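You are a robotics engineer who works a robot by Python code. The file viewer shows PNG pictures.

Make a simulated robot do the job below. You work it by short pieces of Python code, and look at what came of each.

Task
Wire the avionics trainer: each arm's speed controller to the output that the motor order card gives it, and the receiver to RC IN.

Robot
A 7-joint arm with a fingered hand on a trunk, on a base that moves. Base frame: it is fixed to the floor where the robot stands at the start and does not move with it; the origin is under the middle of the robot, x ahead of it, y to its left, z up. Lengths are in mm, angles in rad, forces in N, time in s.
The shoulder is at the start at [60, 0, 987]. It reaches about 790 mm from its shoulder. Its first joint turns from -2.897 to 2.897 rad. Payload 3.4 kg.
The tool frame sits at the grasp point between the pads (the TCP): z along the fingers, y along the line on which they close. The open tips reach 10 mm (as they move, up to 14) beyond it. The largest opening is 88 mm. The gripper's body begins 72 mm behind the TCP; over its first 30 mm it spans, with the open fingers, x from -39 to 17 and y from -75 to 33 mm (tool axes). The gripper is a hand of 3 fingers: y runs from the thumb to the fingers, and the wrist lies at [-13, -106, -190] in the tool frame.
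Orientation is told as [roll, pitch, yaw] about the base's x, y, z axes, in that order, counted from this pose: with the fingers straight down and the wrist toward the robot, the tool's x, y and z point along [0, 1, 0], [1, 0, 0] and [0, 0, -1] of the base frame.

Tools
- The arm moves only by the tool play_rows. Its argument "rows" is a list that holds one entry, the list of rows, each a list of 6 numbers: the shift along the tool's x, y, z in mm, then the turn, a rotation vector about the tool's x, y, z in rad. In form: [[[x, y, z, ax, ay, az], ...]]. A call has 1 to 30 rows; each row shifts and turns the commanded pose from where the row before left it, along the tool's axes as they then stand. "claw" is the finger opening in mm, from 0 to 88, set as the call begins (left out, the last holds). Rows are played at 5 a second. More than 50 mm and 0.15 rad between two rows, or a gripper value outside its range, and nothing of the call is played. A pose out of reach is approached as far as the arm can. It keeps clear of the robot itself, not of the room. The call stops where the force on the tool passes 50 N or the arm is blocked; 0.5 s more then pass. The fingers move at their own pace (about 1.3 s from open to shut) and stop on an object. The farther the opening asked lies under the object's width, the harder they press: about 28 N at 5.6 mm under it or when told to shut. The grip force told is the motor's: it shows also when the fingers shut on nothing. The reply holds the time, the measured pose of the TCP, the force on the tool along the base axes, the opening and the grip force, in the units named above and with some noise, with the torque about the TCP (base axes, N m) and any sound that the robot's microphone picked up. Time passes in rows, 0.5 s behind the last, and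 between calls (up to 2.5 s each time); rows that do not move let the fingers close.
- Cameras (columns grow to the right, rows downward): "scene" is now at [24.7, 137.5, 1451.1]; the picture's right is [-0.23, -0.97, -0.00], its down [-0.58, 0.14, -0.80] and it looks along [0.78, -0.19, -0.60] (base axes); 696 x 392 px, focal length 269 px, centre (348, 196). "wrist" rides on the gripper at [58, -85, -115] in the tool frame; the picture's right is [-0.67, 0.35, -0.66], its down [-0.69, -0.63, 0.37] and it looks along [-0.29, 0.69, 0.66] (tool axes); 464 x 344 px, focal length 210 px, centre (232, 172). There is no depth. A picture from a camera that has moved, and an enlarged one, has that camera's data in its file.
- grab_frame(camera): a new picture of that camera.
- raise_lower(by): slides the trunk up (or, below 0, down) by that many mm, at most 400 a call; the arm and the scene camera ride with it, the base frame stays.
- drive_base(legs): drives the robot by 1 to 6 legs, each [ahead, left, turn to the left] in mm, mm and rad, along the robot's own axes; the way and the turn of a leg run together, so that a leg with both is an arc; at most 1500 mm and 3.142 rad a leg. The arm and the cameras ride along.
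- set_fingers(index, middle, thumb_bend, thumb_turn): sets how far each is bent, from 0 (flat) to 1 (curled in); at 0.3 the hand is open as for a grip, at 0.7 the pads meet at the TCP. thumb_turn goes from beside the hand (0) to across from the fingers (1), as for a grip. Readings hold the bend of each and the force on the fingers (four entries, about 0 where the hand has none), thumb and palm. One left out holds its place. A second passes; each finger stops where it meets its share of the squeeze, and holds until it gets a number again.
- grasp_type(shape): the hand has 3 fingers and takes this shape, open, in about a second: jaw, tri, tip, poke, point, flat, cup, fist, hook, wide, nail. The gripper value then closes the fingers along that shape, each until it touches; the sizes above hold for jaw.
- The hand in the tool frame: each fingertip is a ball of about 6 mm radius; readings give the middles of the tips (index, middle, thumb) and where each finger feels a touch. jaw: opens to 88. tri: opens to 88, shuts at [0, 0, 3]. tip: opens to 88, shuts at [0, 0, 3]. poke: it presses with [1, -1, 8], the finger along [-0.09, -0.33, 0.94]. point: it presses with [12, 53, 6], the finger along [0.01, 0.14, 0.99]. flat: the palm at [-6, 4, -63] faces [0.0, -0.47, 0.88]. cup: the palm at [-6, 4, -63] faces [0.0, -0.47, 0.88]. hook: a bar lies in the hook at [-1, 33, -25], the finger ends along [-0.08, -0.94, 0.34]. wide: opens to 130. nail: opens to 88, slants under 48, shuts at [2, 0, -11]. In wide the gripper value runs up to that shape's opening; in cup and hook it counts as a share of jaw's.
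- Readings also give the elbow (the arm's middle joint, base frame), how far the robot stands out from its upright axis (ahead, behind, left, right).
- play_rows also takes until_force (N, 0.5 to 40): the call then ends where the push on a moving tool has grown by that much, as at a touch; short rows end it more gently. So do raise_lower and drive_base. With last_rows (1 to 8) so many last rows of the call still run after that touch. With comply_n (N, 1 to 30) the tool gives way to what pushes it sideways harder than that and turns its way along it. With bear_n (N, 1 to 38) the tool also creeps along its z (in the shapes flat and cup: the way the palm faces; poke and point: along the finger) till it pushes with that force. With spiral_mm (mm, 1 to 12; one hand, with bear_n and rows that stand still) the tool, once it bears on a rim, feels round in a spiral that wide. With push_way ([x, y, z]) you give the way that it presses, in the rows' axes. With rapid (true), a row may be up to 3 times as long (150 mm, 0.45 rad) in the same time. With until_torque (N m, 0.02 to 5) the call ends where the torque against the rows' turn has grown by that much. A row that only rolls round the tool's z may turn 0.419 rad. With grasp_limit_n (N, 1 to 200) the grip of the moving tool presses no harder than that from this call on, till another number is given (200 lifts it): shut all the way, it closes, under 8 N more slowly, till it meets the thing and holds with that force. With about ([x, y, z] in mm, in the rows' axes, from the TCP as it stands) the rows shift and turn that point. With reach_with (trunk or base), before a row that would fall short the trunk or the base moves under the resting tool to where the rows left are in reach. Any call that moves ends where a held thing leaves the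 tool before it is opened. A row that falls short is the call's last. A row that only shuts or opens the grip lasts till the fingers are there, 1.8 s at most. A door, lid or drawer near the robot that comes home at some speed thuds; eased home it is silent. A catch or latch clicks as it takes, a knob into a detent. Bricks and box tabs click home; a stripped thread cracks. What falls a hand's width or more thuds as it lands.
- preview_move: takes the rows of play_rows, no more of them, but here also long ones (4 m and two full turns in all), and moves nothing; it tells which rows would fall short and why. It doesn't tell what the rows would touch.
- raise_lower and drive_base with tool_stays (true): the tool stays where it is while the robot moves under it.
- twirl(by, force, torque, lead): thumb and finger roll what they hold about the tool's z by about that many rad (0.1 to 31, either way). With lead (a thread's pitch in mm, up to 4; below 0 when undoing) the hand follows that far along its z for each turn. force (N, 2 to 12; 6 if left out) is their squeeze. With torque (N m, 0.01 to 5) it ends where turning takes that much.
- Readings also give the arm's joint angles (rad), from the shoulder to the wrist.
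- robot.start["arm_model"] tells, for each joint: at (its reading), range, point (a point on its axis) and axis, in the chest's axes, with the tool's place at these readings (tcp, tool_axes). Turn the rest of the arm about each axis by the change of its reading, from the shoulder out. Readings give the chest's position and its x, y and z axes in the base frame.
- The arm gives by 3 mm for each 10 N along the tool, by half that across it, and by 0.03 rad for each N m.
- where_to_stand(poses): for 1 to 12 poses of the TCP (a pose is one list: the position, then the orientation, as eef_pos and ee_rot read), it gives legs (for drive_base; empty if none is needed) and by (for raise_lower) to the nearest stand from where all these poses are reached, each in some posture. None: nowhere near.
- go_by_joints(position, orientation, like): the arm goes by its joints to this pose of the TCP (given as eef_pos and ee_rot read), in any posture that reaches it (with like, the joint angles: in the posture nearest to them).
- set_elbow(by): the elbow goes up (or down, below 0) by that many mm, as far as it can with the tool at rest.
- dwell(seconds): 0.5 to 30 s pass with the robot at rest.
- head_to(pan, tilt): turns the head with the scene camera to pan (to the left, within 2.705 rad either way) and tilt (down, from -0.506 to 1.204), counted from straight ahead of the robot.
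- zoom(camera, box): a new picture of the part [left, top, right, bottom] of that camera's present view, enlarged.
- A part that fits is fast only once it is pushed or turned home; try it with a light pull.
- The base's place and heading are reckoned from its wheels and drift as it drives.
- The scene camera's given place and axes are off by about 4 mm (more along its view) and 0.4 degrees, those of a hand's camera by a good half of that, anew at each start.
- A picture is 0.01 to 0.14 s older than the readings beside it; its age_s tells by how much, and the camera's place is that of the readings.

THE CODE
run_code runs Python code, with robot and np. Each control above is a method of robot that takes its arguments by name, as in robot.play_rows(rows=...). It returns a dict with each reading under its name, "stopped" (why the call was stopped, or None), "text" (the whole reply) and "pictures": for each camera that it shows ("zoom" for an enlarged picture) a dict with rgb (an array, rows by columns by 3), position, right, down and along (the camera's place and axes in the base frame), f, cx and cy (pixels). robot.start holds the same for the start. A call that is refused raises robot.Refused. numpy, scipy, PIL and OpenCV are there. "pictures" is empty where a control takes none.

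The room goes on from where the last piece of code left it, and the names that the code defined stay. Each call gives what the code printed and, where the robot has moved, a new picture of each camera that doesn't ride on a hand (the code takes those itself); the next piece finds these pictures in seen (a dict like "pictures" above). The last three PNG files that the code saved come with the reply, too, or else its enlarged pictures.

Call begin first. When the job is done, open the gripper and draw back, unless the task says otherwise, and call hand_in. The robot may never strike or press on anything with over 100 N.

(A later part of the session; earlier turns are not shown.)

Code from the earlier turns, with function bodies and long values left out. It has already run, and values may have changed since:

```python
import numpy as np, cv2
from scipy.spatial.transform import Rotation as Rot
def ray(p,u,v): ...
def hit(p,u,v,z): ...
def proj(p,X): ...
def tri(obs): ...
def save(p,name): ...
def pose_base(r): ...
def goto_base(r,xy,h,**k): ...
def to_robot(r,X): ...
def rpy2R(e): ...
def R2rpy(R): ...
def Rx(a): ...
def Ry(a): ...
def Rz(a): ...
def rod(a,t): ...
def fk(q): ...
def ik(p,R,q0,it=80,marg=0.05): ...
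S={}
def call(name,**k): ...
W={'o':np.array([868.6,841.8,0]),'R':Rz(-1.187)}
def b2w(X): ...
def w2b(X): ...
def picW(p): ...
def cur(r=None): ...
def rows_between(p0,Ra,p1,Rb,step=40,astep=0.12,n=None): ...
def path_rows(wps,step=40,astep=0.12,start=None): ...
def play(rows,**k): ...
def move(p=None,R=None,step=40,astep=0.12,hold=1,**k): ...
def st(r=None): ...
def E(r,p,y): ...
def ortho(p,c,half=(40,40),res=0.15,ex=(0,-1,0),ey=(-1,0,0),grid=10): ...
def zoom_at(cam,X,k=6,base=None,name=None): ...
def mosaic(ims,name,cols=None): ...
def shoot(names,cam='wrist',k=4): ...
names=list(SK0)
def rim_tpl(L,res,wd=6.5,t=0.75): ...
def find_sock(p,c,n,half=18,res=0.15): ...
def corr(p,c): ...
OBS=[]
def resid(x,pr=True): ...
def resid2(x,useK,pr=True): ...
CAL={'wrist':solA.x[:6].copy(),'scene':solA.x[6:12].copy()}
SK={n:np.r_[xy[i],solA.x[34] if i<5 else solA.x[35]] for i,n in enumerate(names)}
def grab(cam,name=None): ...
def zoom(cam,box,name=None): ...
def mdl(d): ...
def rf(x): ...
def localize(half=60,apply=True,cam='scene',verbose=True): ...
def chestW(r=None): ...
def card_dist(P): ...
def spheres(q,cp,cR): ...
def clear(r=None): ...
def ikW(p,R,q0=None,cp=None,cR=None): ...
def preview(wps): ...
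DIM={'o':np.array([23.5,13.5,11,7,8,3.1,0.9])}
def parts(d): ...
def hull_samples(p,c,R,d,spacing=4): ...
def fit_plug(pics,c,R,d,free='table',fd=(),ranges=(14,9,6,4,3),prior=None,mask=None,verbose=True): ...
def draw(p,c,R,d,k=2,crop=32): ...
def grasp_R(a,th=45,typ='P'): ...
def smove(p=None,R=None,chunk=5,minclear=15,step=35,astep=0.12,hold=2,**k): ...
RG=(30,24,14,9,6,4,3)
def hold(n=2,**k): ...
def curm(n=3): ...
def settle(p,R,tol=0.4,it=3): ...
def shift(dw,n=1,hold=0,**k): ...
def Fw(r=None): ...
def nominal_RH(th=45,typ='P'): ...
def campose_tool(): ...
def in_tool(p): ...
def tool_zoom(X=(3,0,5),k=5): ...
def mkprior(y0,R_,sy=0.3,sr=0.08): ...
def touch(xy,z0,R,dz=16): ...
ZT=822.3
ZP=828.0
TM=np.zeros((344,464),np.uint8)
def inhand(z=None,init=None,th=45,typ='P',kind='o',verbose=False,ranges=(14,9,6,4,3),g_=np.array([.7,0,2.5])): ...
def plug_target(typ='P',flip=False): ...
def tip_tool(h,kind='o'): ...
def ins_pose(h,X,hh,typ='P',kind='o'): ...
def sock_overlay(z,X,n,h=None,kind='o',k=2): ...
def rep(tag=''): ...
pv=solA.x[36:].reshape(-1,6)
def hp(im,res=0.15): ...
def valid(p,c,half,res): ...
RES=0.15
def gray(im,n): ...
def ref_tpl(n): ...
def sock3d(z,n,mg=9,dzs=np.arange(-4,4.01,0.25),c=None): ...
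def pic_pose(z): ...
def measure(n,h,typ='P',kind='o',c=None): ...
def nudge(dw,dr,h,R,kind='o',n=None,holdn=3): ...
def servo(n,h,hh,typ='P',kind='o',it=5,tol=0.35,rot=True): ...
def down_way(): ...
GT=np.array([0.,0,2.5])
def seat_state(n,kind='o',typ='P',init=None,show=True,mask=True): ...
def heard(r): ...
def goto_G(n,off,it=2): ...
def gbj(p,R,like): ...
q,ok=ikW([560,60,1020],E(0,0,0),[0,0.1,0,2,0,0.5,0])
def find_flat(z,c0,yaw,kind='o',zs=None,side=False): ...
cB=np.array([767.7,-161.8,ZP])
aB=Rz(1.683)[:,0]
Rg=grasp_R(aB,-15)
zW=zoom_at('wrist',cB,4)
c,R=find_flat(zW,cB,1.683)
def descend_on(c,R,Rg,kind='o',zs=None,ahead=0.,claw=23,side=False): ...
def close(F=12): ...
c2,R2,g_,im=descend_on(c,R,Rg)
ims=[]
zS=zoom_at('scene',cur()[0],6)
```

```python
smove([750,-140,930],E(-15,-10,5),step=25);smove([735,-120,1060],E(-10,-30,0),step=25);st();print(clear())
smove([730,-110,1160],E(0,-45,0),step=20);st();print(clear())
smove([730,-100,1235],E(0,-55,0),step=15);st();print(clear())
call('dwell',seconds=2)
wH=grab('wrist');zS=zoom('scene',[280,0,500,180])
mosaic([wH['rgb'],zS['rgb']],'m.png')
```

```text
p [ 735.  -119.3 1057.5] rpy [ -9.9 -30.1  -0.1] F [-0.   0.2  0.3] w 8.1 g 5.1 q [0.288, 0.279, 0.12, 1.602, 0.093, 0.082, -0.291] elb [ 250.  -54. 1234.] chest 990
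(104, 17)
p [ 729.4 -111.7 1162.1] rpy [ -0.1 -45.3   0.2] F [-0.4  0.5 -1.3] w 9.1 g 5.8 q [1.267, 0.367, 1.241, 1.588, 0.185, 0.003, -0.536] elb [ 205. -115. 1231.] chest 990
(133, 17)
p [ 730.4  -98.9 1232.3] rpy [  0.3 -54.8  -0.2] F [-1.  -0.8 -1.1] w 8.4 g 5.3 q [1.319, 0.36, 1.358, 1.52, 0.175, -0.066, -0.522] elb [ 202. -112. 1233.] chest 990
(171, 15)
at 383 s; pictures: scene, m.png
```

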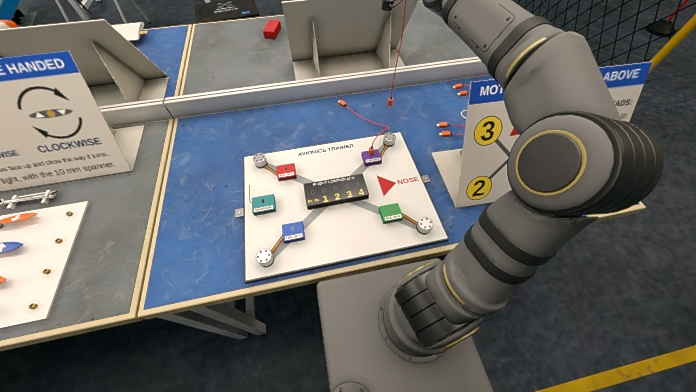

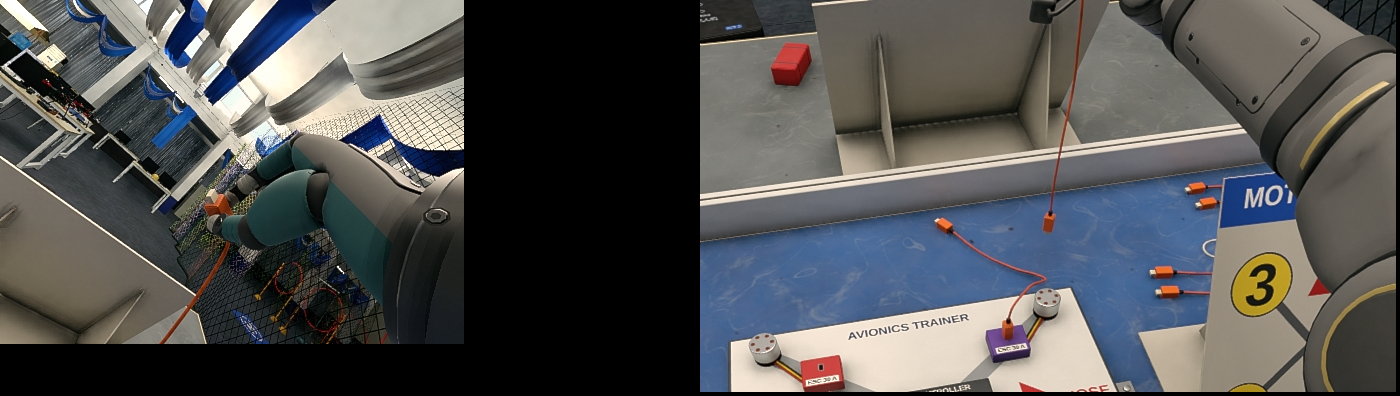

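```python
o,dv=ray(zS,349,222);t=(730-o[0])/dv[0];print('hanging plug',o+t*dv)
zI=tool_zoom(k=4)
smove([760,150,1232],E(0,-55,0),step=15);call('dwell',seconds=2);st()
zS=zoom('scene',[220,0,440,180])
mosaic([zI['rgb'],zS['rgb']],'m.png')
```

```text
hanging plug [ 730.    -128.853  894.665]
p [ 760.6  149.6 1235.7] rpy [ -0.1 -55.2   0. ] F [-1.   0.4  0.1] w 7.8 g 5.6 q [0.023, 0.38, 0.562, 1.241, 1.299, -0.506, -1.51] elb [ 270.   -8. 1222.] chest 990
at 397 s; pictures: scene, m.png
```

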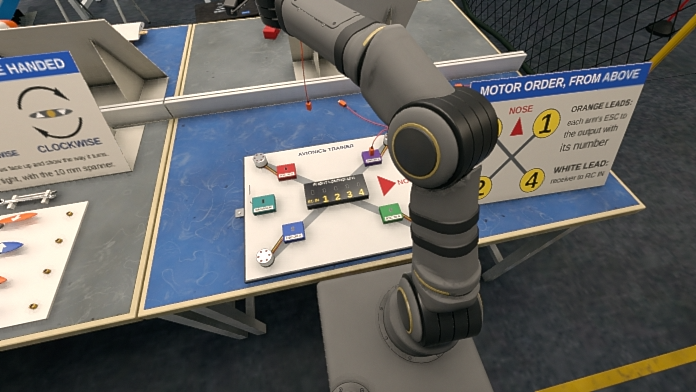

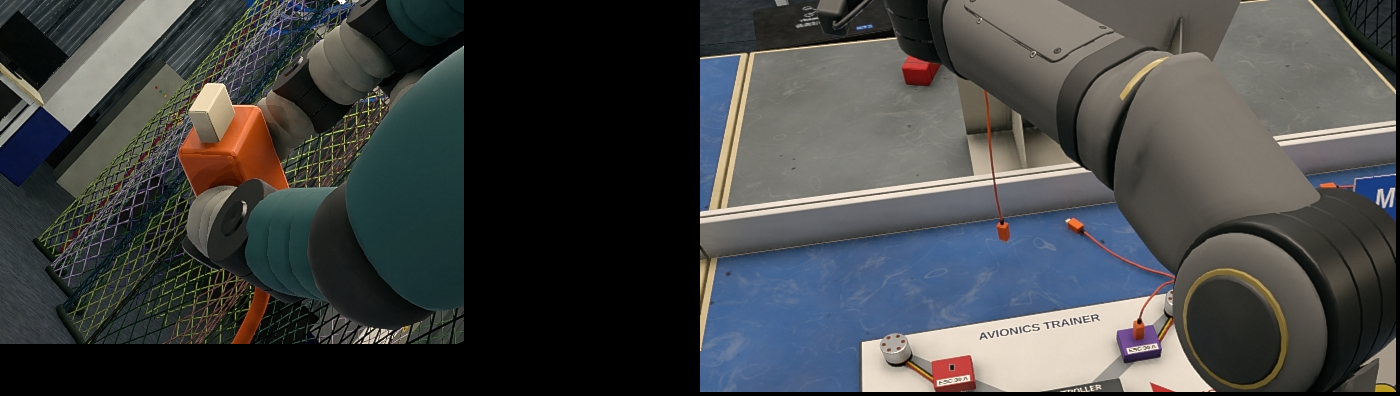

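```python
r=call('drive_base',legs=[[-10,170,0]],tool_stays=True);st();print(chestW()[0])
localize();st()
smove([775,140,1185],E(0,-50,0),step=15)
ims=[zoom('scene',[250,20,470,200])['rgb']]
smove([770,200,1130],E(0,-40,0),step=15)
smove([745,310,1000],E(-10,-20,0),step=15)
smove([715,400,880],E(-20,0,5),step=15);st()
ims.append(zoom('scene',[220,20,500,220])['rgb'])
zI=tool_zoom()
mosaic(ims,'m.png');save(zI,'w.png')
```

```text
p [ 761.7  149.6 1235.3] rpy [  0.  -55.2   0.1] F [ 0.6 -0.  -0.2] w 7.1 g 4.8 q [0.525, 0.293, 0.635, 1.36, 0.778, -0.113, -0.951] elb [ 235.  113. 1230.] chest 991
[ 75.635 147.352 991.3  ]
loc n 11 / 12 rot -0.0012 shift at FC [-0.9 -0.8] rms 0.17
p [ 760.9  148.5 1235.3] rpy [  0.  -55.2   0. ] F [ 0.6 -0.  -0.2] w 7.1 g 4.8 q [0.525, 0.293, 0.635, 1.36, 0.778, -0.113, -0.951] elb [ 234.  113. 1230.] chest 991
p [714.9 400.7 881.4] rpy [-19.8  -0.1   4.8] F [ 0.7  0.5 -0.4] w 7.5 g 5.5 q [-0.93, 1.307, -1.253, 0.705, 0.7, 0.997, 0.202] elb [ 314.  330. 1048.] chest 991
at 427 s; pictures: scene, m.png, w.png
```

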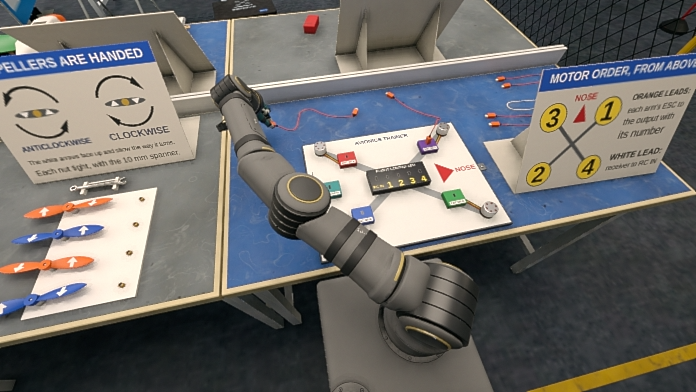

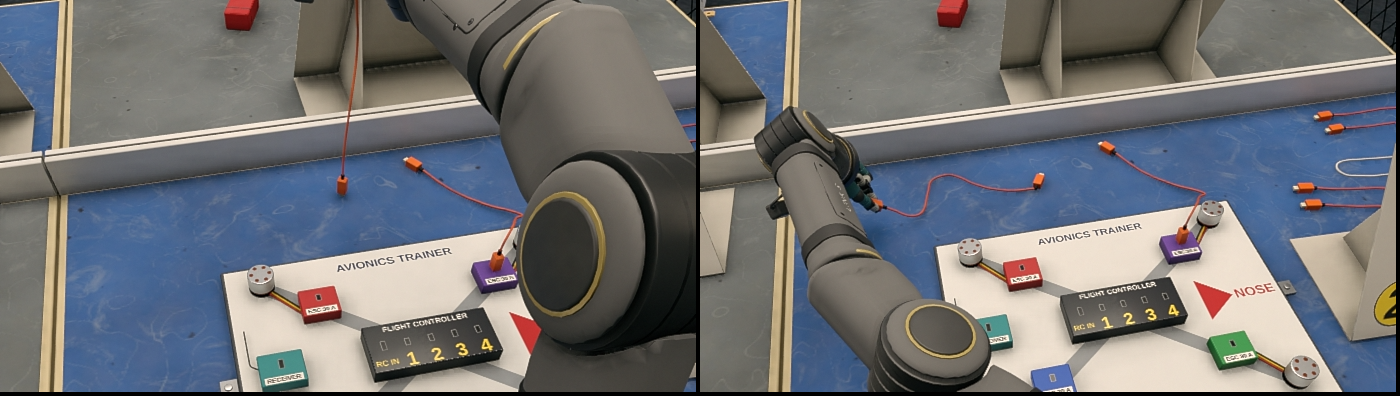

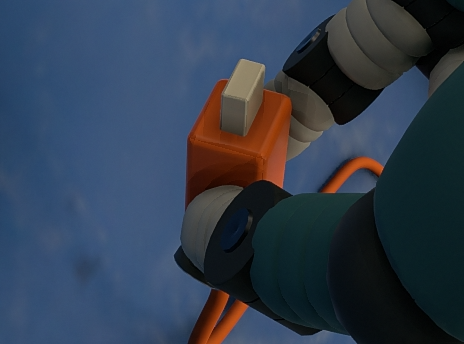

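```python
smove([712,405,846],E(-20,0,5),step=10)
r=shift([0,0,-16],n=16,until_force=2);st()
hold(5,claw=30);p,Rt=cur();shift(-Rt[:,2]*45-Rt[:,0]*8,n=3,hold=3)
zW=zoom_at('wrist',[712,405,ZP],3);wH=grab('wrist')
mosaic([wH['rgb'],zW['rgb'],ortho(wH,[730,380,ZP],(70,55),0.32)],'m.png')
```

```text
STOPPED play_rows stopped in row 14: the force on the tool changed by as much as was asked; the commanded pose now lies on the row's line, as far along as the tool got
p [712.9 405.4 835.9] rpy [-19.9  -0.1   5.4] F [-1.4  0.2  0.8] w 7.7 g 6.6 q [-0.96, 1.367, -1.22, 0.763, 0.698, 0.908, 0.225] elb [ 308.  342. 1032.] chest 991
at 436 s; pictures: scene, m.png
```

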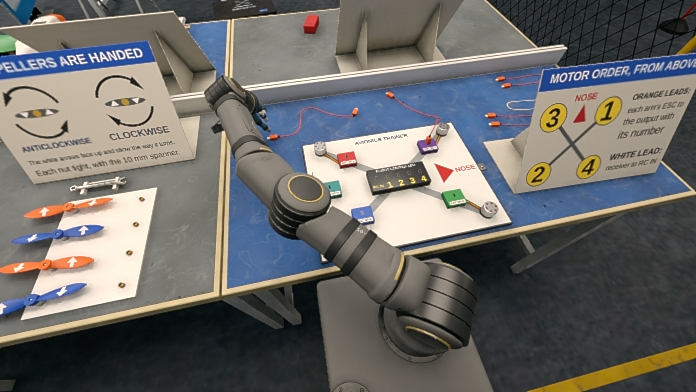

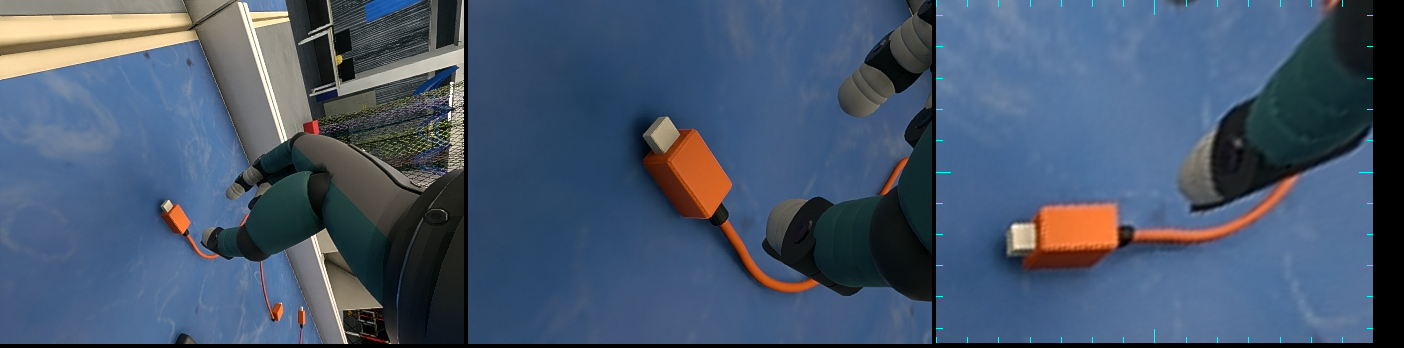

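```python
c,R=find_flat(zW,[710,406],np.pi/2)
def view_plug(c,R,th=45,kind='o',zs=None,side=False):
    Rg=grasp_R(R[:,0],th)
    smove(c-Rg[:,2]*42-Rg[:,0]*4+[0,0,4],Rg,hold=3)
    z=zoom_at('wrist',c,4);c,R=find_flat(z,c,np.arctan2(R[1,0],R[0,0]),kind,zs,side);return c,R,grasp_R(R[:,0],th),draw(z,c,R,DIM[kind])
hold(2,claw=23)
smove([705,390,900],E(15,0,0));st()
c,R,Rg,im0=view_plug(c,R);st()
c2,R2,g_,im=descend_on(c,R,Rg,ahead=0.)
mosaic([im0,im],'m.png')
```

```text
fit n 144 med 0.0 inl 1.0
plug [708.6 407.6 828. ] yaw 92.1
p [704.4 392.6 899.9] rpy [14.8 -0.1 -0.4] F [ 0.4 -0.1 -0.7] w 23.4 g 0.0 q [-0.92, 0.93, -0.949, 1.229, 1.051, 0.689, -0.073] elb [ 293.  305. 1130.] chest 991
fit n 111 med 0.0 inl 1.0
plug [708.9 405.3 828. ] yaw 92.0
p [711.2 375.3 858.9] rpy [44.7  0.1  2. ] F [0.3 0.5 1.2] w 23.4 g 0.0 q [-0.503, 0.878, -0.49, 1.401, 1.752, 0.719, -0.794] elb [ 335.  238. 1135.] chest 991
STOPPED play_rows stopped in row 19: the force on the tool changed by as much as was asked; the commanded pose now lies on the row's line, as far along as the tool got
down F [-0.3 -1.1  1.3] [0.4, 0.0, 0.0, 0.0, 0.8, 0.0] z 829.5 aim 830.4
grasp in plug [ 0.1  0.1 -0.6] plug [709.1 406.6 829.3] q 0.04 yaw err -0.5
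at 449 s; pictures: scene, m.png
```

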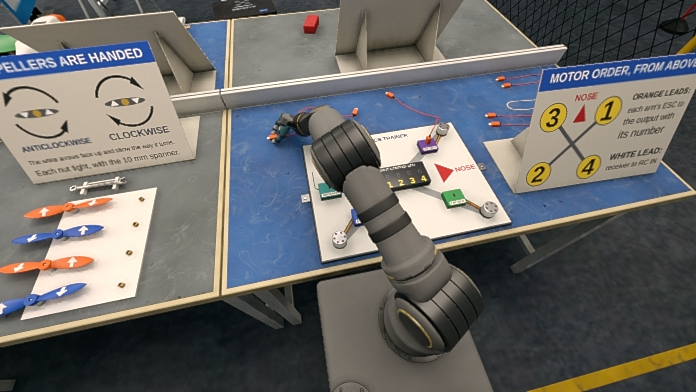

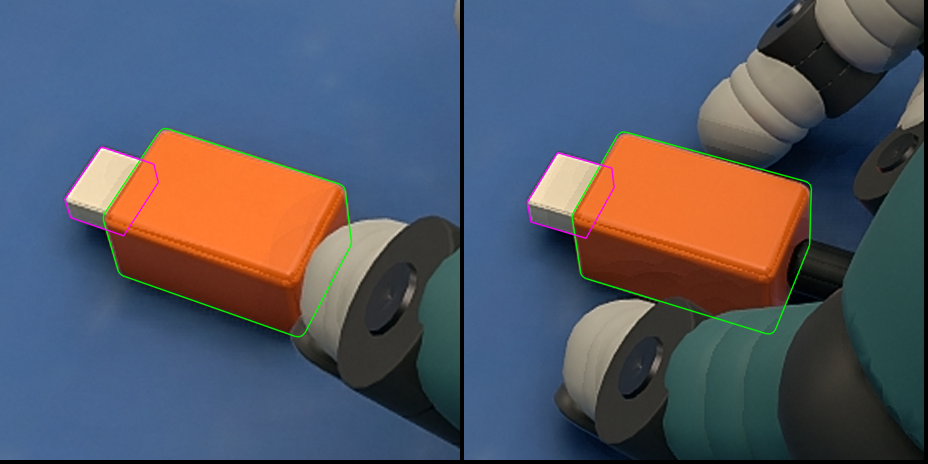

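```python
close(13);shift([0,0,25],n=3,hold=2);st()
h=inhand(init=(np.array([-.5,0,2.]),nominal_RH()));ims=[draw(in_tool(h[2]),h[0],h[1],DIM['o'])]
smove([715,330,950],E(20,0,0),step=20,astep=0.08)
smove([690,150,990],E(0,0,0),step=20,astep=0.08);h=inhand(None,h[:2]);st()
smove([560,70,970],E(-25,0,0),step=20,astep=0.08)
smove([470,25,930],E(-45,0,1.4),step=20,astep=0.08);h=inhand(None,h[:2]);st();ims.append(draw(in_tool(h[2]),h[0],h[1],DIM['o']))
mosaic(ims+[grab('wrist')['rgb']],'m.png')
```

```text
closed 8.2 [5.5, 0.1, 0.0, 0.0, 5.8, 0.0]
p [708.5 401.7 855.1] rpy [45.3  0.   2.2] F [-0.3 -0.8 -0.5] w 8.9 g 5.7 q [-0.525, 0.89, -0.449, 1.379, 1.765, 0.663, -0.785] elb [ 334.  246. 1132.] chest 991
inhand c [-0.5 -0.5  4.5] grasp in plug [-0.5 -0.5  2.3] rot(plug axes) [ 0.9 -2.1  4. ] q 0.04
inhand c [-0.4 -0.7  4.5] grasp in plug [-0.5 -0.6  2.3] rot(plug axes) [ 0.1 -4.6  3.7] q 0.04
p [691.8 153.5 989.4] rpy [-0.1  0.1  0.1] F [ 0.2 -0.4  0.6] w 9.0 g 6.0 q [-0.663, 0.637, -1.031, 1.356, 0.815, 0.848, -0.466] elb [ 286.  226. 1191.] chest 991
inhand c [-0.5 -0.2  5.6] grasp in plug [-1.   0.   3.1] rot(plug axes) [ 1.7 -5.4  4.2] q 0.03
p [468.6  24.3 929.9] rpy [-45.2   0.1   1.5] F [ 0.6 -0.9 -0.1] w 8.1 g 6.5 q [-1.84, 0.709, -1.995, 2.539, 0.337, 0.115, -0.604] elb [ 124.  308. 1198.] chest 992
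at 467 s; pictures: scene, m.png
```

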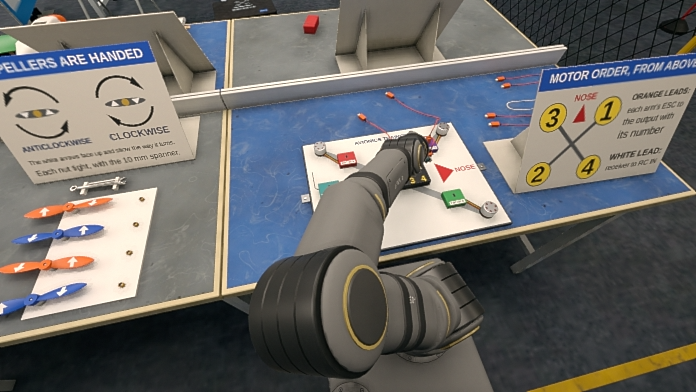

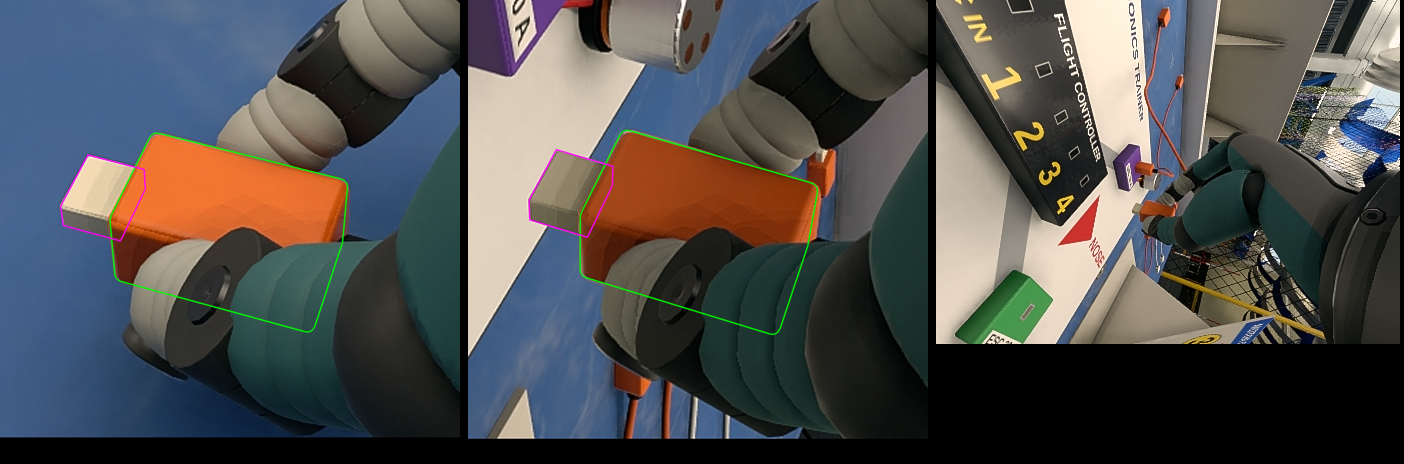

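```python
r=call('drive_base',legs=[[-40,-170,0]],tool_stays=True);st();print(chestW()[0])
r=call('set_elbow',by=60);st()
localize();st()
h=inhand(None,h[:2])
P,R=ins_pose(h,SK['4'],18);smove(P,R,step=12,astep=0.06)
h=inhand(None,h[:2])
e,z,X=servo('4',h,10,it=2)
mosaic([sock_overlay(z,X,'4',h,k=1.5),grab('wrist')['rgb']],'m.png');st()
```

```text
p [466.6  30.1 930. ] rpy [-45.3   0.1   1.4] F [0.  0.  0.4] w 8.1 g 6.0 q [-1.881, 1.145, -1.702, 2.187, 0.503, 0.604, -0.227] elb [  54.  215. 1103.] chest 992
[ 33.255 -17.557 991.9  ]
p [466.9  30.1 930.2] rpy [-45.2   0.1   1.4] F [0.8 0.2 0.1] w 8.4 g 6.0 q [-1.908, 0.89, -1.623, 2.189, 0.007, 0.545, 0.175] elb [  58.  182. 1159.] chest 992
loc n 10 / 10 rot -0.0011 shift at FC [ 1.9 -1.7] rms 0.21
p [468.8  28.4 930.2] rpy [-45.2   0.1   1.3] F [0.8 0.2 0.1] w 8.4 g 6.0 q [-1.908, 0.89, -1.623, 2.189, 0.007, 0.545, 0.175] elb [  60.  181. 1159.] chest 992
inhand c [-0.4 -0.4  5.6] grasp in plug [-1.2 -0.2  3.1] rot(plug axes) [ 0.2 -6.   6.9] q 0.01
inhand c [-0.5 -0.2  5.8] grasp in plug [-1.2 -0.1  3.3] rot(plug axes) [-0.4 -6.1  6.9] q 0.03
  e [-0.6   1.39 16.89] rot [-0.   0.4  0.7] s 0.71 sock-map [-1.1  0.5 -0.4]
  e [ 0.54 -0.5   9.87] rot [-0.1  0.4  0.7] s 0.58 sock-map [-1.1  0.6 -0.7]
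Traceback (most recent call last):
  File "code66", line 8, in <module>
    e,z,X=servo('4',h,10,it=2)
          ~~~~~^^^^^^^^^^^^^^^
  File "code45", line 13, in servo
    if s<0.6: raise RuntimeError('socket not seen')
              ^^^^^^^^^^^^^^^^^^^^^^^^^^^^^^^^^^^^^
RuntimeError: socket not seen
at 474 s; pictures: scene, 820_zoom.png, 822_zoom.png, 825_zoom.png
```

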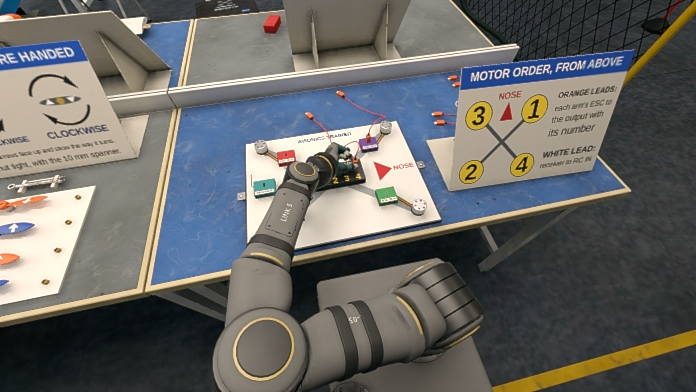

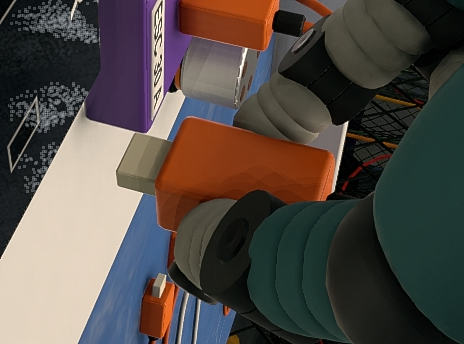

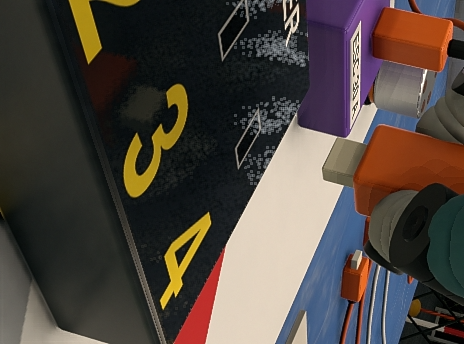

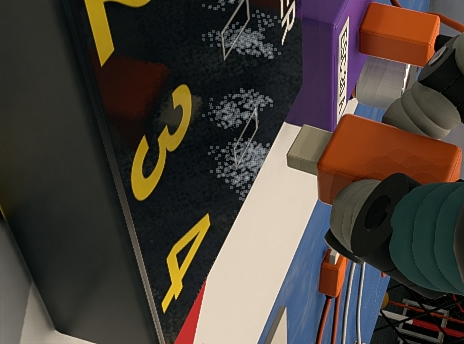

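```python
FCC=np.array([455.5,88,854.218]);FCH=(80,13)
st_=[]
for vi,nn,p,uv,cam in OBS:
    if nn not in names[:5] or cam!='wrist':continue
    q=corr(corr(p,CAL['wrist']),pv[vi]);el=(q['position']-SK[nn]);el=el[2]/np.linalg.norm(el)
    o=ortho(q,FCC,FCH,RES,grid=0).astype(float);o[~valid(q,FCC,FCH,RES)]=np.nan
    if el>0.6: st_.append(o)
import warnings;warnings.simplefilter('ignore')
FCREF=np.nan_to_num(np.nanmedian(st_,0)).astype(np.uint8)
def yel(im):
    im=im.astype(np.float32);y=(np.minimum(im[...,0],im[...,1]*1.25)-im[...,2]).clip(0)
    return cv2.GaussianBlur(y,(0,0),0.2/RES)
FY=yel(FCREF);FY=((FY-25)/(np.percentile(FY[FY>60],60)-25)).clip(0,1).astype(np.float32)
def ehp(y): return cv2.GaussianBlur(y,(0,0),0.25/RES)-cv2.GaussianBlur(y,(0,0),1.0/RES)
sock3d_box=sock3d
def sock3d_fc(z,n,mg=7,dzs=np.arange(-4,4.01,0.25),c=None):
    out=[];T=ehp(FY);H,Wd=T.shape;Y=FCC[1]-(np.arange(Wd)+.5-Wd/2)*RES
    m=cv2.erode(valid(z,FCC,FCH,RES).astype(np.uint8),np.ones((25,25),np.uint8)).astype(np.float32)*(cv2.dilate(FY,np.ones((15,15)))>0.5)*((Y>SK[n][1]-45)&(Y<SK[n][1]+80))[None]
    xs=np.where(m.any(0))[0];x0,x1=xs[0],xs[-1]+1;t=(T*m)[:,x0:x1].astype(np.float32);mm=m[:,x0:x1].astype(np.float32);t/=np.linalg.norm(t)
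    c0=np.array([FCC[0],(Y[x0]+Y[x1-1])/2,FCC[2]]);hw=(x1-x0)*RES/2;npx=int(mg/RES)
    for dz in dzs:
        dv=c0-z['position'];cc=c0+dv*dz/dv[2]
        y=yel(ortho(z,cc,(hw+npx*RES+1e-6,H*RES/2+npx*RES+1e-6),RES,grid=0));top=np.percentile(y[y>max(25,y.max()*.4)],60);im=ehp(((y-.15*top)/(.85*top)).clip(0,1).astype(np.float32))
        sc=cv2.matchTemplate(im,t,cv2.TM_CCORR)/np.sqrt(cv2.matchTemplate(im*im,mm,cv2.TM_CCORR).clip(0)+1e-3)
        _,s,_,(x,y_)=cv2.minMaxLoc(sc)
        def sub(a,b_,c_):
            d=a-2*b_+c_;return (0,0) if d==0 else (.5*(a-c_)/d,-.125*(a-c_)**2/d)
        dx,ex=sub(*sc[y_,x-1:x+2]) if 0<x<sc.shape[1]-1 else (0,0);dy,ey=sub(*sc[y_-1:y_+2,x]) if 0<y_<sc.shape[0]-1 else (0,0)
        out.append(np.r_[cc-c0+SK[n]+[-(y_+dy-(sc.shape[0]-1)/2)*RES,-(x+dx-(sc.shape[1]-1)/2)*RES,0],s+ex+ey])
    out=np.array(out);w_=np.exp((out[:,3]-out[:,3].max())/0.004);return (out[:,:3]*w_[:,None]).sum(0)/w_.sum(),out[:,3].max()
def sock3d(z,n,**k): return (sock3d_fc if n in names[:5] else sock3d_box)(z,n,**k)
def sock_view(n):
    return zoom_at('wrist',SK[n]+[-14,10,0],2.6) if n in names[:5] else zoom_at('wrist',SK[n]-[9,0,0],4)
def measure(n,h,typ='P',kind='o',c=None):
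    z=sock_view(n);X,s=sock3d(z,n);p,R=pic_pose(z)
    e=p+R@tip_tool(h,kind)-X;er=Rot.from_matrix(R@h[1]@plug_target(typ).T).as_rotvec()
    print('  e',e.round(2),'rot',np.degrees(er).round(1),'s',round(s,2),'sock-map',(X-SK[n]).round(1))
    return e,er,s,z,X,p,R
e,er,s,z,X,p,R=measure('4',h)
mosaic([FCREF],'o.png');mosaic([sock_overlay(z,X,'4',h,k=2)],'m.png')
```

```text
e [ 0.03  0.39 10.38] rot [-0.1  0.4  0.7] s 0.97 sock-map [-0.6 -0.3 -1.2]
at 474 s; pictures: o.png, m.png
```

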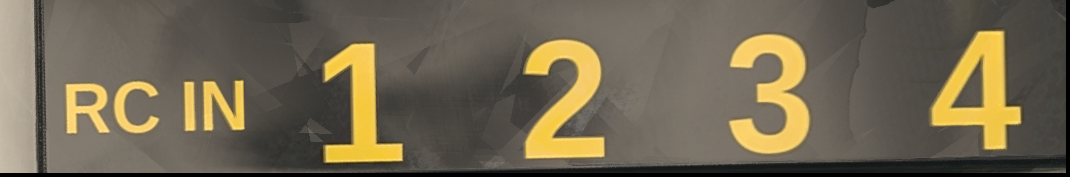

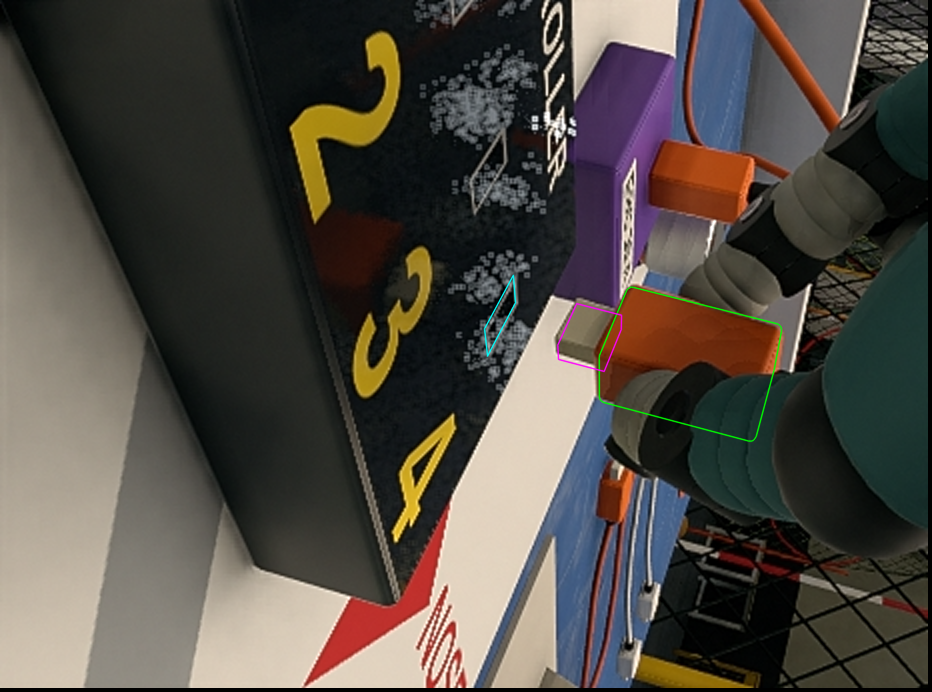

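```python
e,z,X=servo('4',h,2.5,it=3,rot=False)
h=inhand(None,h[:2],ranges=(9,6,4,3))
e,z,X=servo('4',h,2.0,it=4,rot=False)
r=shift([0,0,-6],n=6,until_force=2.5);r=call('dwell',seconds=0.6);print(Fw(),heard(r))
e,er,s,z,X,p,R=measure('4',h);zI=tool_zoom()
mosaic([sock_overlay(z,X,'4',h,k=1.5),cv2.resize(zI['rgb'],None,fx=1.5,fy=1.5)],'m.png');st()
```

```text
e [ 0.04  0.39 10.38] rot [-0.1  0.4  0.7] s 0.97 sock-map [-0.6 -0.3 -1.2]
  e [ 0.45 -0.86  3.28] rot [-0.   0.4  0.8] s 0.96 sock-map [-1.2  0.2  0.7]
  e [-0.04 -0.03  2.01] rot [-0.1  0.5  0.7] s 0.95 sock-map [-1.4  2.2  0.5]
inhand c [-0.2 -0.2  6.2] grasp in plug [-1.7 -0.2  3.4] rot(plug axes) [-1.3 -6.7  4.2] q 0.04
  e [0.87 0.1  1.56] rot [ 0.6 -2.1  1.8] s 0.95 sock-map [-1.3  2.2  0.5]
  e [0.02 0.17 2.41] rot [ 0.6 -2.2  1.7] s 0.96 sock-map [-1.   0.2  1.5]
STOPPED play_rows stopped in row 6: the force on the tool changed by as much as was asked; the commanded pose now lies on the row's line, as far along as the tool got
[0.223 0.017 1.7  ] []
  e [-0.36  0.78 -1.56] rot [ 0.6 -2.1  1.7] s 0.94 sock-map [-0.8 -0.1 -0.2]
p [478.2  27.3 874.9] rpy [-51.2  -6.5   2.1] F [0.2 0.  1.7] w 8.6 g 5.9 q [-1.84, 1.168, -1.429, 2.229, 0.082, 0.384, 0.37] elb [  63.  222. 1088.] chest 992
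at 480 s; pictures: scene, m.png
```

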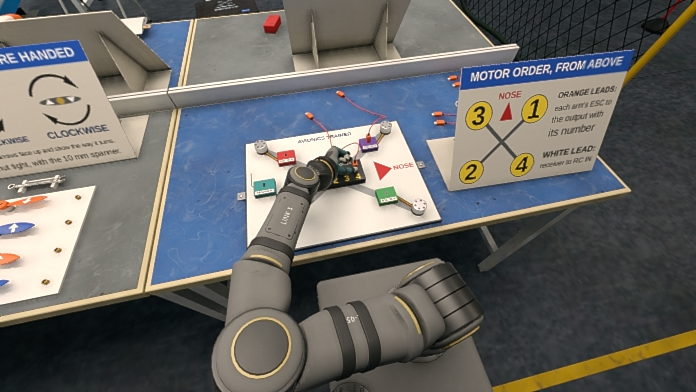

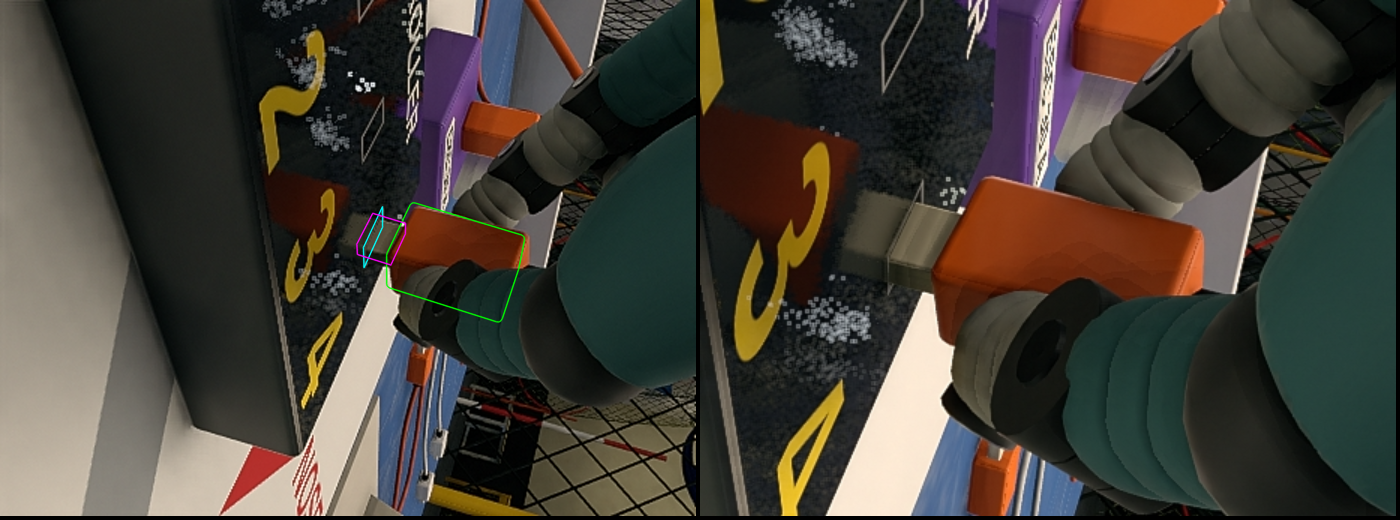

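```python
def seat_state(n,kind='o',typ='P',init=None,mask=True,free_tip=False):
    zv=sock_view(n);X,s=sock3d(zv,n,mg=6);z=tool_zoom();Rp=plug_target(typ);p,Rt=pic_pose(z);d=DIM[kind].copy()
    X=X+(z['position']-zv['position'])
    if init is None: c0,R_=X+[0,0,15],Rp
    else: c0,R_=p+Rt@init[0],Rt@init[1]
    d[3]=0.5
    c,R,d,q=fit_plug([z],c0,R_,d,'free',ranges=RG[2:] if init is not None else RG[1:],mask=[TM] if mask else None,verbose=False,prior=lambda c,R:np.r_[((c+R[:,0]*(c-X)[2])-X)[:2]/0.3,Rot.from_matrix(R@Rp.T).as_rotvec()/[.1,.04,.02]])
    r=S['r'];F=W['R'].T@np.array(r.get('mean force',r['force']));gap=(c-X)[2]-d[0]/2
    print('  gap',round(gap,1),'c-X',(c-X).round(1),'tilt',np.degrees(Rot.from_matrix(R@Rp.T).as_rotvec()).round(1),'G-X',(p+Rt@GT-X).round(1),'s',round(s,2),'q',round(q,2),'F',F.round(1),'g',r['grasp_force'],heard(r))
    return dict(h=(Rt.T@(c-p),Rt.T@R),off=c-X,gap=gap,F=F,im=draw(z,c,R,d),G=p+Rt@GT-X,s=s,z=z,X=X)
ss=seat_state('4',init=h[:2]);ims=[ss['im']]
for i in range(4):
    off=ss['off'];r=shift([-0.5*off[0],-0.6*off[1],-1.0],hold=3)
    ss=seat_state('4',init=ss['h']);ims.append(ss['im'])
    if ss['F'][2]>3.5 or ss['gap']<4.0:break
mosaic([ims[0]]+ims[-2:],'m.png')
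```

```text
gap 6.4 c-X [-2.   1.6 18.1] tilt [-6.7 -4.1 -0.9] G-X [-1.2  3.6 19.2] s 0.94 q 0.03 F [-0.7 -0.1  1.3] g 5.9 []
  gap 6.1 c-X [-1.3  1.  17.8] tilt [-4.4 -2.9  0.3] G-X [-0.5  2.6 18.7] s 0.95 q 0.03 F [-0.9  0.4  2.2] g 13.0 []
  gap 6.0 c-X [-1.2  0.3 17.6] tilt [-1.6 -3.2  0.1] G-X [ 0.   1.8 18.2] s 0.93 q 0.04 F [-1.5  1.   3. ] g 13.3 []
  gap 5.6 c-X [-0.6  0.4 17.2] tilt [-1.8 -2.   0.1] G-X [ 0.7  1.8 17.3] s 0.93 q 0.03 F [-1.8  0.7  5.1] g 13.4 []
at 483 s; pictures: scene, m.png
```

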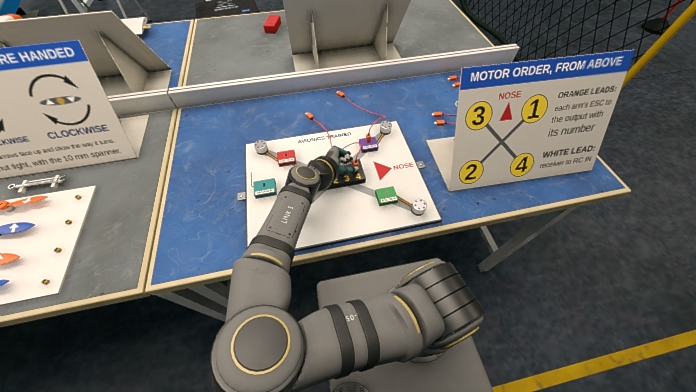

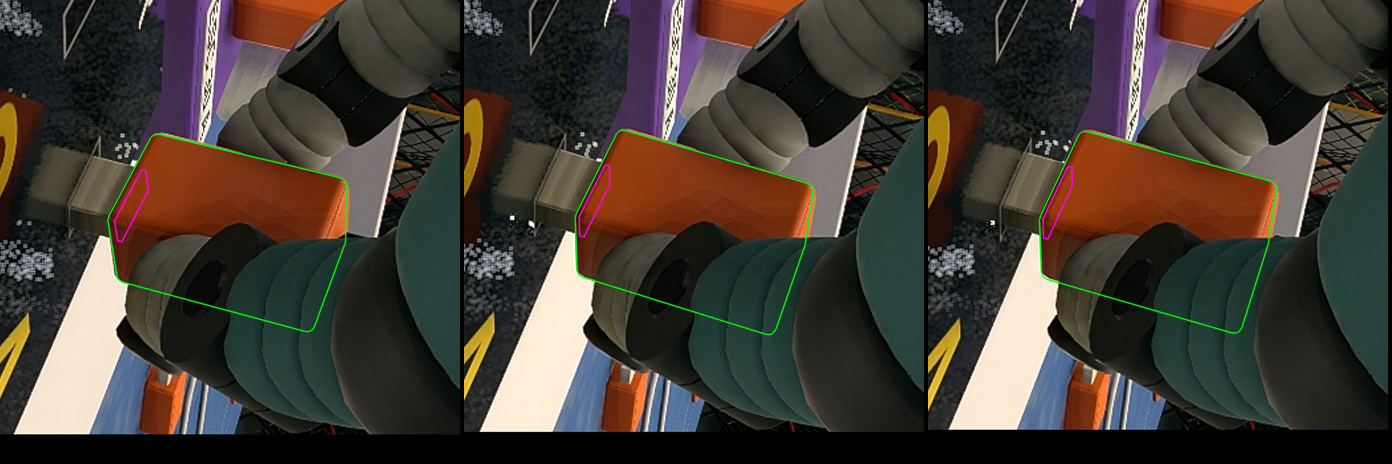

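```python
ims=[]
for i in range(5):
    off=ss['off'];F=ss['F'];r=shift([np.clip(0.4*F[0],-.8,.8),np.clip(-0.5*off[1],-.8,.8),-0.8 if F[2]<6 else -0.2],hold=3)
    ss=seat_state('4',init=ss['h']);ims.append(ss['im'])
    if ss['F'][2]>8.5 or ss['gap']<3.8:break
mosaic([ims[0]]+ims[-2:],'m.png');st()
```

```text
gap 5.2 c-X [-0.9  0.2 16.9] tilt [-1.1 -3.   0.2] G-X [ 0.2  1.7 16.9] s 0.94 q 0.04 F [-1.5  0.8  5.4] g 12.8 []
  gap 4.9 c-X [-1.4  1.  16.5] tilt [-4.  -4.5  0.3] G-X [-0.2  2.3 16.3] s 0.94 q 0.04 F [-0.   1.1  5.8] g 12.5 []
  gap 4.7 c-X [-1.4  0.9 16.3] tilt [-3.8 -4.5  0.6] G-X [-0.3  2.2 16. ] s 0.94 q 0.03 F [-0.5  0.9  6.4] g 13.0 []
  gap 4.3 c-X [-1.6  0.2 15.9] tilt [-1.3 -5.2  0.3] G-X [-0.5  1.4 15.9] s 0.93 q 0.03 F [0.2 0.8 6.7] g 12.6 []
  gap 4.1 c-X [-1.9  0.1 15.7] tilt [-1.3 -6.4  0.2] G-X [-0.8  1.4 16. ] s 0.94 q 0.03 F [-0.9  1.3  6.9] g 12.9 []
p [478.3  23.7 871.7] rpy [-51.2  -6.6   2.3] F [-0.9  1.5  6.9] w 9.9 g 12.9 q [-1.831, 1.173, -1.421, 2.232, 0.086, 0.37, 0.375] elb [  63.  222. 1089.] chest 992
at 487 s; pictures: scene, m.png
```

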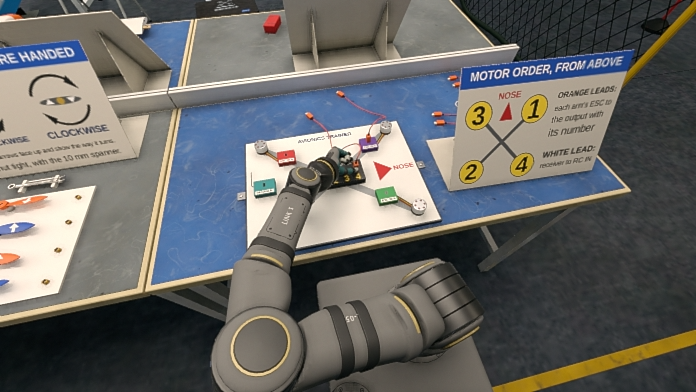

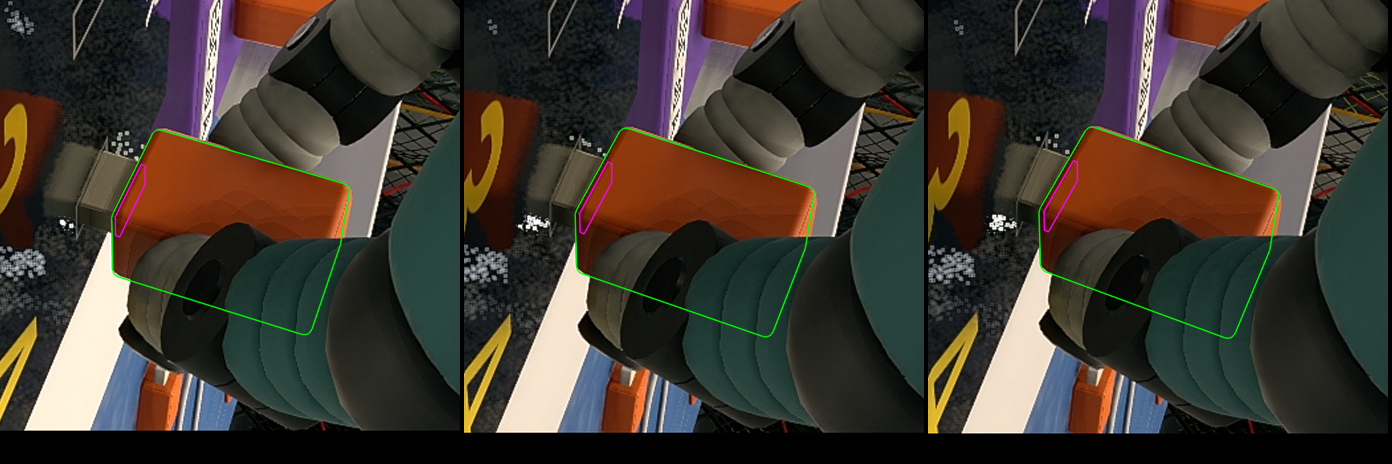

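```python
def regrip(n,ss,kind='o',up=1.5,F=26,claw=22):
    for i in range(4):
        if ss['F'][2]<4.5 and i==0:break
        r=shift([0,0,1.2],hold=2)
        if r['mean force'][2]<4:break
    p0,Rt0=pic_pose(grab('wrist'))
    hold(4,claw=claw);Rn=E(-45,0,1.35)
    for k in range(2):
        zv=sock_view(n);X,s=sock3d(zv,n,mg=6);p,Rt=pic_pose(zv)
        if s<0.38 or np.linalg.norm(X-SK[n])>5: X=SK[n]
        tgt=X+ss['off']*[0.7,0.7,1]+[0,0,up];print('  regrip dG',(tgt-p-Rt@GT).round(1))
        if k and np.linalg.norm(tgt-p-Rt@GT)<0.7:break
        play(rows_between(p,Rt,tgt-Rn@GT,Rn,4,0.04)+[[0.]*6]*3)
    ss=seat_state(n,kind,mask=False);im=ss['im']
    hold(7,claw=0,grasp_limit_n=F)
    ss=seat_state(n,kind,init=ss['h']);return ss,im
def drive_home(n,ss,kind='o',Fmax=17,steps=14):
    ims=[]
    for i in range(steps):
        off=ss['off'] if ss['gap']>0.9 else np.zeros(3)
        r=shift([np.clip(-0.5*off[0],-.8,.8),np.clip(-0.7*off[1],-.8,.8),-1.4],hold=3)
        ss=seat_state(n,kind,init=ss['h']);ims.append(ss['im'])
        if ss['F'][2]>Fmax or ss['G'][2]<7.5:break
    return ss,ims
ss,im=regrip('4',ss)
ss,ims=drive_home('4',ss)
mosaic([im,ims[0],ims[-1]],'m.png');st()
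```

```text
regrip dG [-1.3  0.1  0.3]
  regrip dG [ 0.5 -0.6 -0.3]
  gap 4.1 c-X [-1.  -0.3 15.8] tilt [ 0.6 -3.5  3. ] G-X [-1.4  0.1 16.3] s 0.98 q 0.06 F [ 0.4 -0.4 -0.1] g 0.0 []
  gap 4.3 c-X [-1.   0.1 15.9] tilt [-0.3 -2.4 -0.2] G-X [-1.   0.1 16.2] s 0.98 q 0.03 F [ 0.7 -0.2  0. ] g 26.4 []
  gap 4.2 c-X [-0.5 -0.2 15.9] tilt [ 0.9 -0.9 -0.4] G-X [-0.6  0.2 15.8] s 0.98 q 0.03 F [0.1 0.3 2.4] g 25.8 []
  gap 4.2 c-X [-0.3 -0.2 15.9] tilt [ 0.7 -0.2 -0.5] G-X [-0.3  0.2 15.6] s 0.98 q 0.03 F [-0.   0.2  3.4] g 25.9 []
  gap 4.0 c-X [ 0.5 -1.1 15.7] tilt [3.4 2.5 0.2] G-X [ 0.1 -0.1 14.8] s 0.98 q 0.03 F [0.8 0.7 5.6] g 25.6 []
  gap 3.8 c-X [ 0.8  0.  15.4] tilt [-0.3  3.3  0.6] G-X [ 0.2  1.2 13.7] s 0.98 q 0.03 F [2.2 0.5 8.6] g 25.8 []
  gap 1.3 c-X [ 0.2 -0.  12.9] tilt [-0.3  1.7  0.3] G-X [-0.2  0.8 11.8] s 0.98 q 0.01 F [2.  0.4 7.9] g 26.0 ['heard: snap']
  gap 0.0 c-X [ 0.   0.1 11.7] tilt [-0.8  1.2 -0.1] G-X [-0.5  0.9 10.9] s 0.97 q 0.02 F [1.9 0.1 7.3] g 26.0 []
  gap -0.1 c-X [-0.  -0.2 11.6] tilt [-0.1  1.2  0.3] G-X [-0.4  0.5 10.3] s 0.97 q 0.03 F [ 0.4 -0.8 10.9] g 26.0 []
  gap -0.1 c-X [-0.  -0.2 11.5] tilt [0.1 1.  0.4] G-X [-0.5  0.5 10.2] s 0.97 q 0.03 F [-0.7 -0.7 12.8] g 25.7 []
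  gap -0.1 c-X [ 0.  -0.2 11.5] tilt [0.4 1.  0.3] G-X [-0.5  0.8  9.7] s 0.97 q 0.02 F [-0.6 -0.7 17.1] g 25.6 []
p [479.   24.9 866. ] rpy [-45.   -0.6   1.2] F [-0.5 -0.8 17. ] w 7.2 g 25.6 q [-1.749, 0.993, -1.405, 2.203, 0.072, 0.387, 0.278] elb [  88.  207. 1131.] chest 992
at 504 s; pictures: scene, m.png
```

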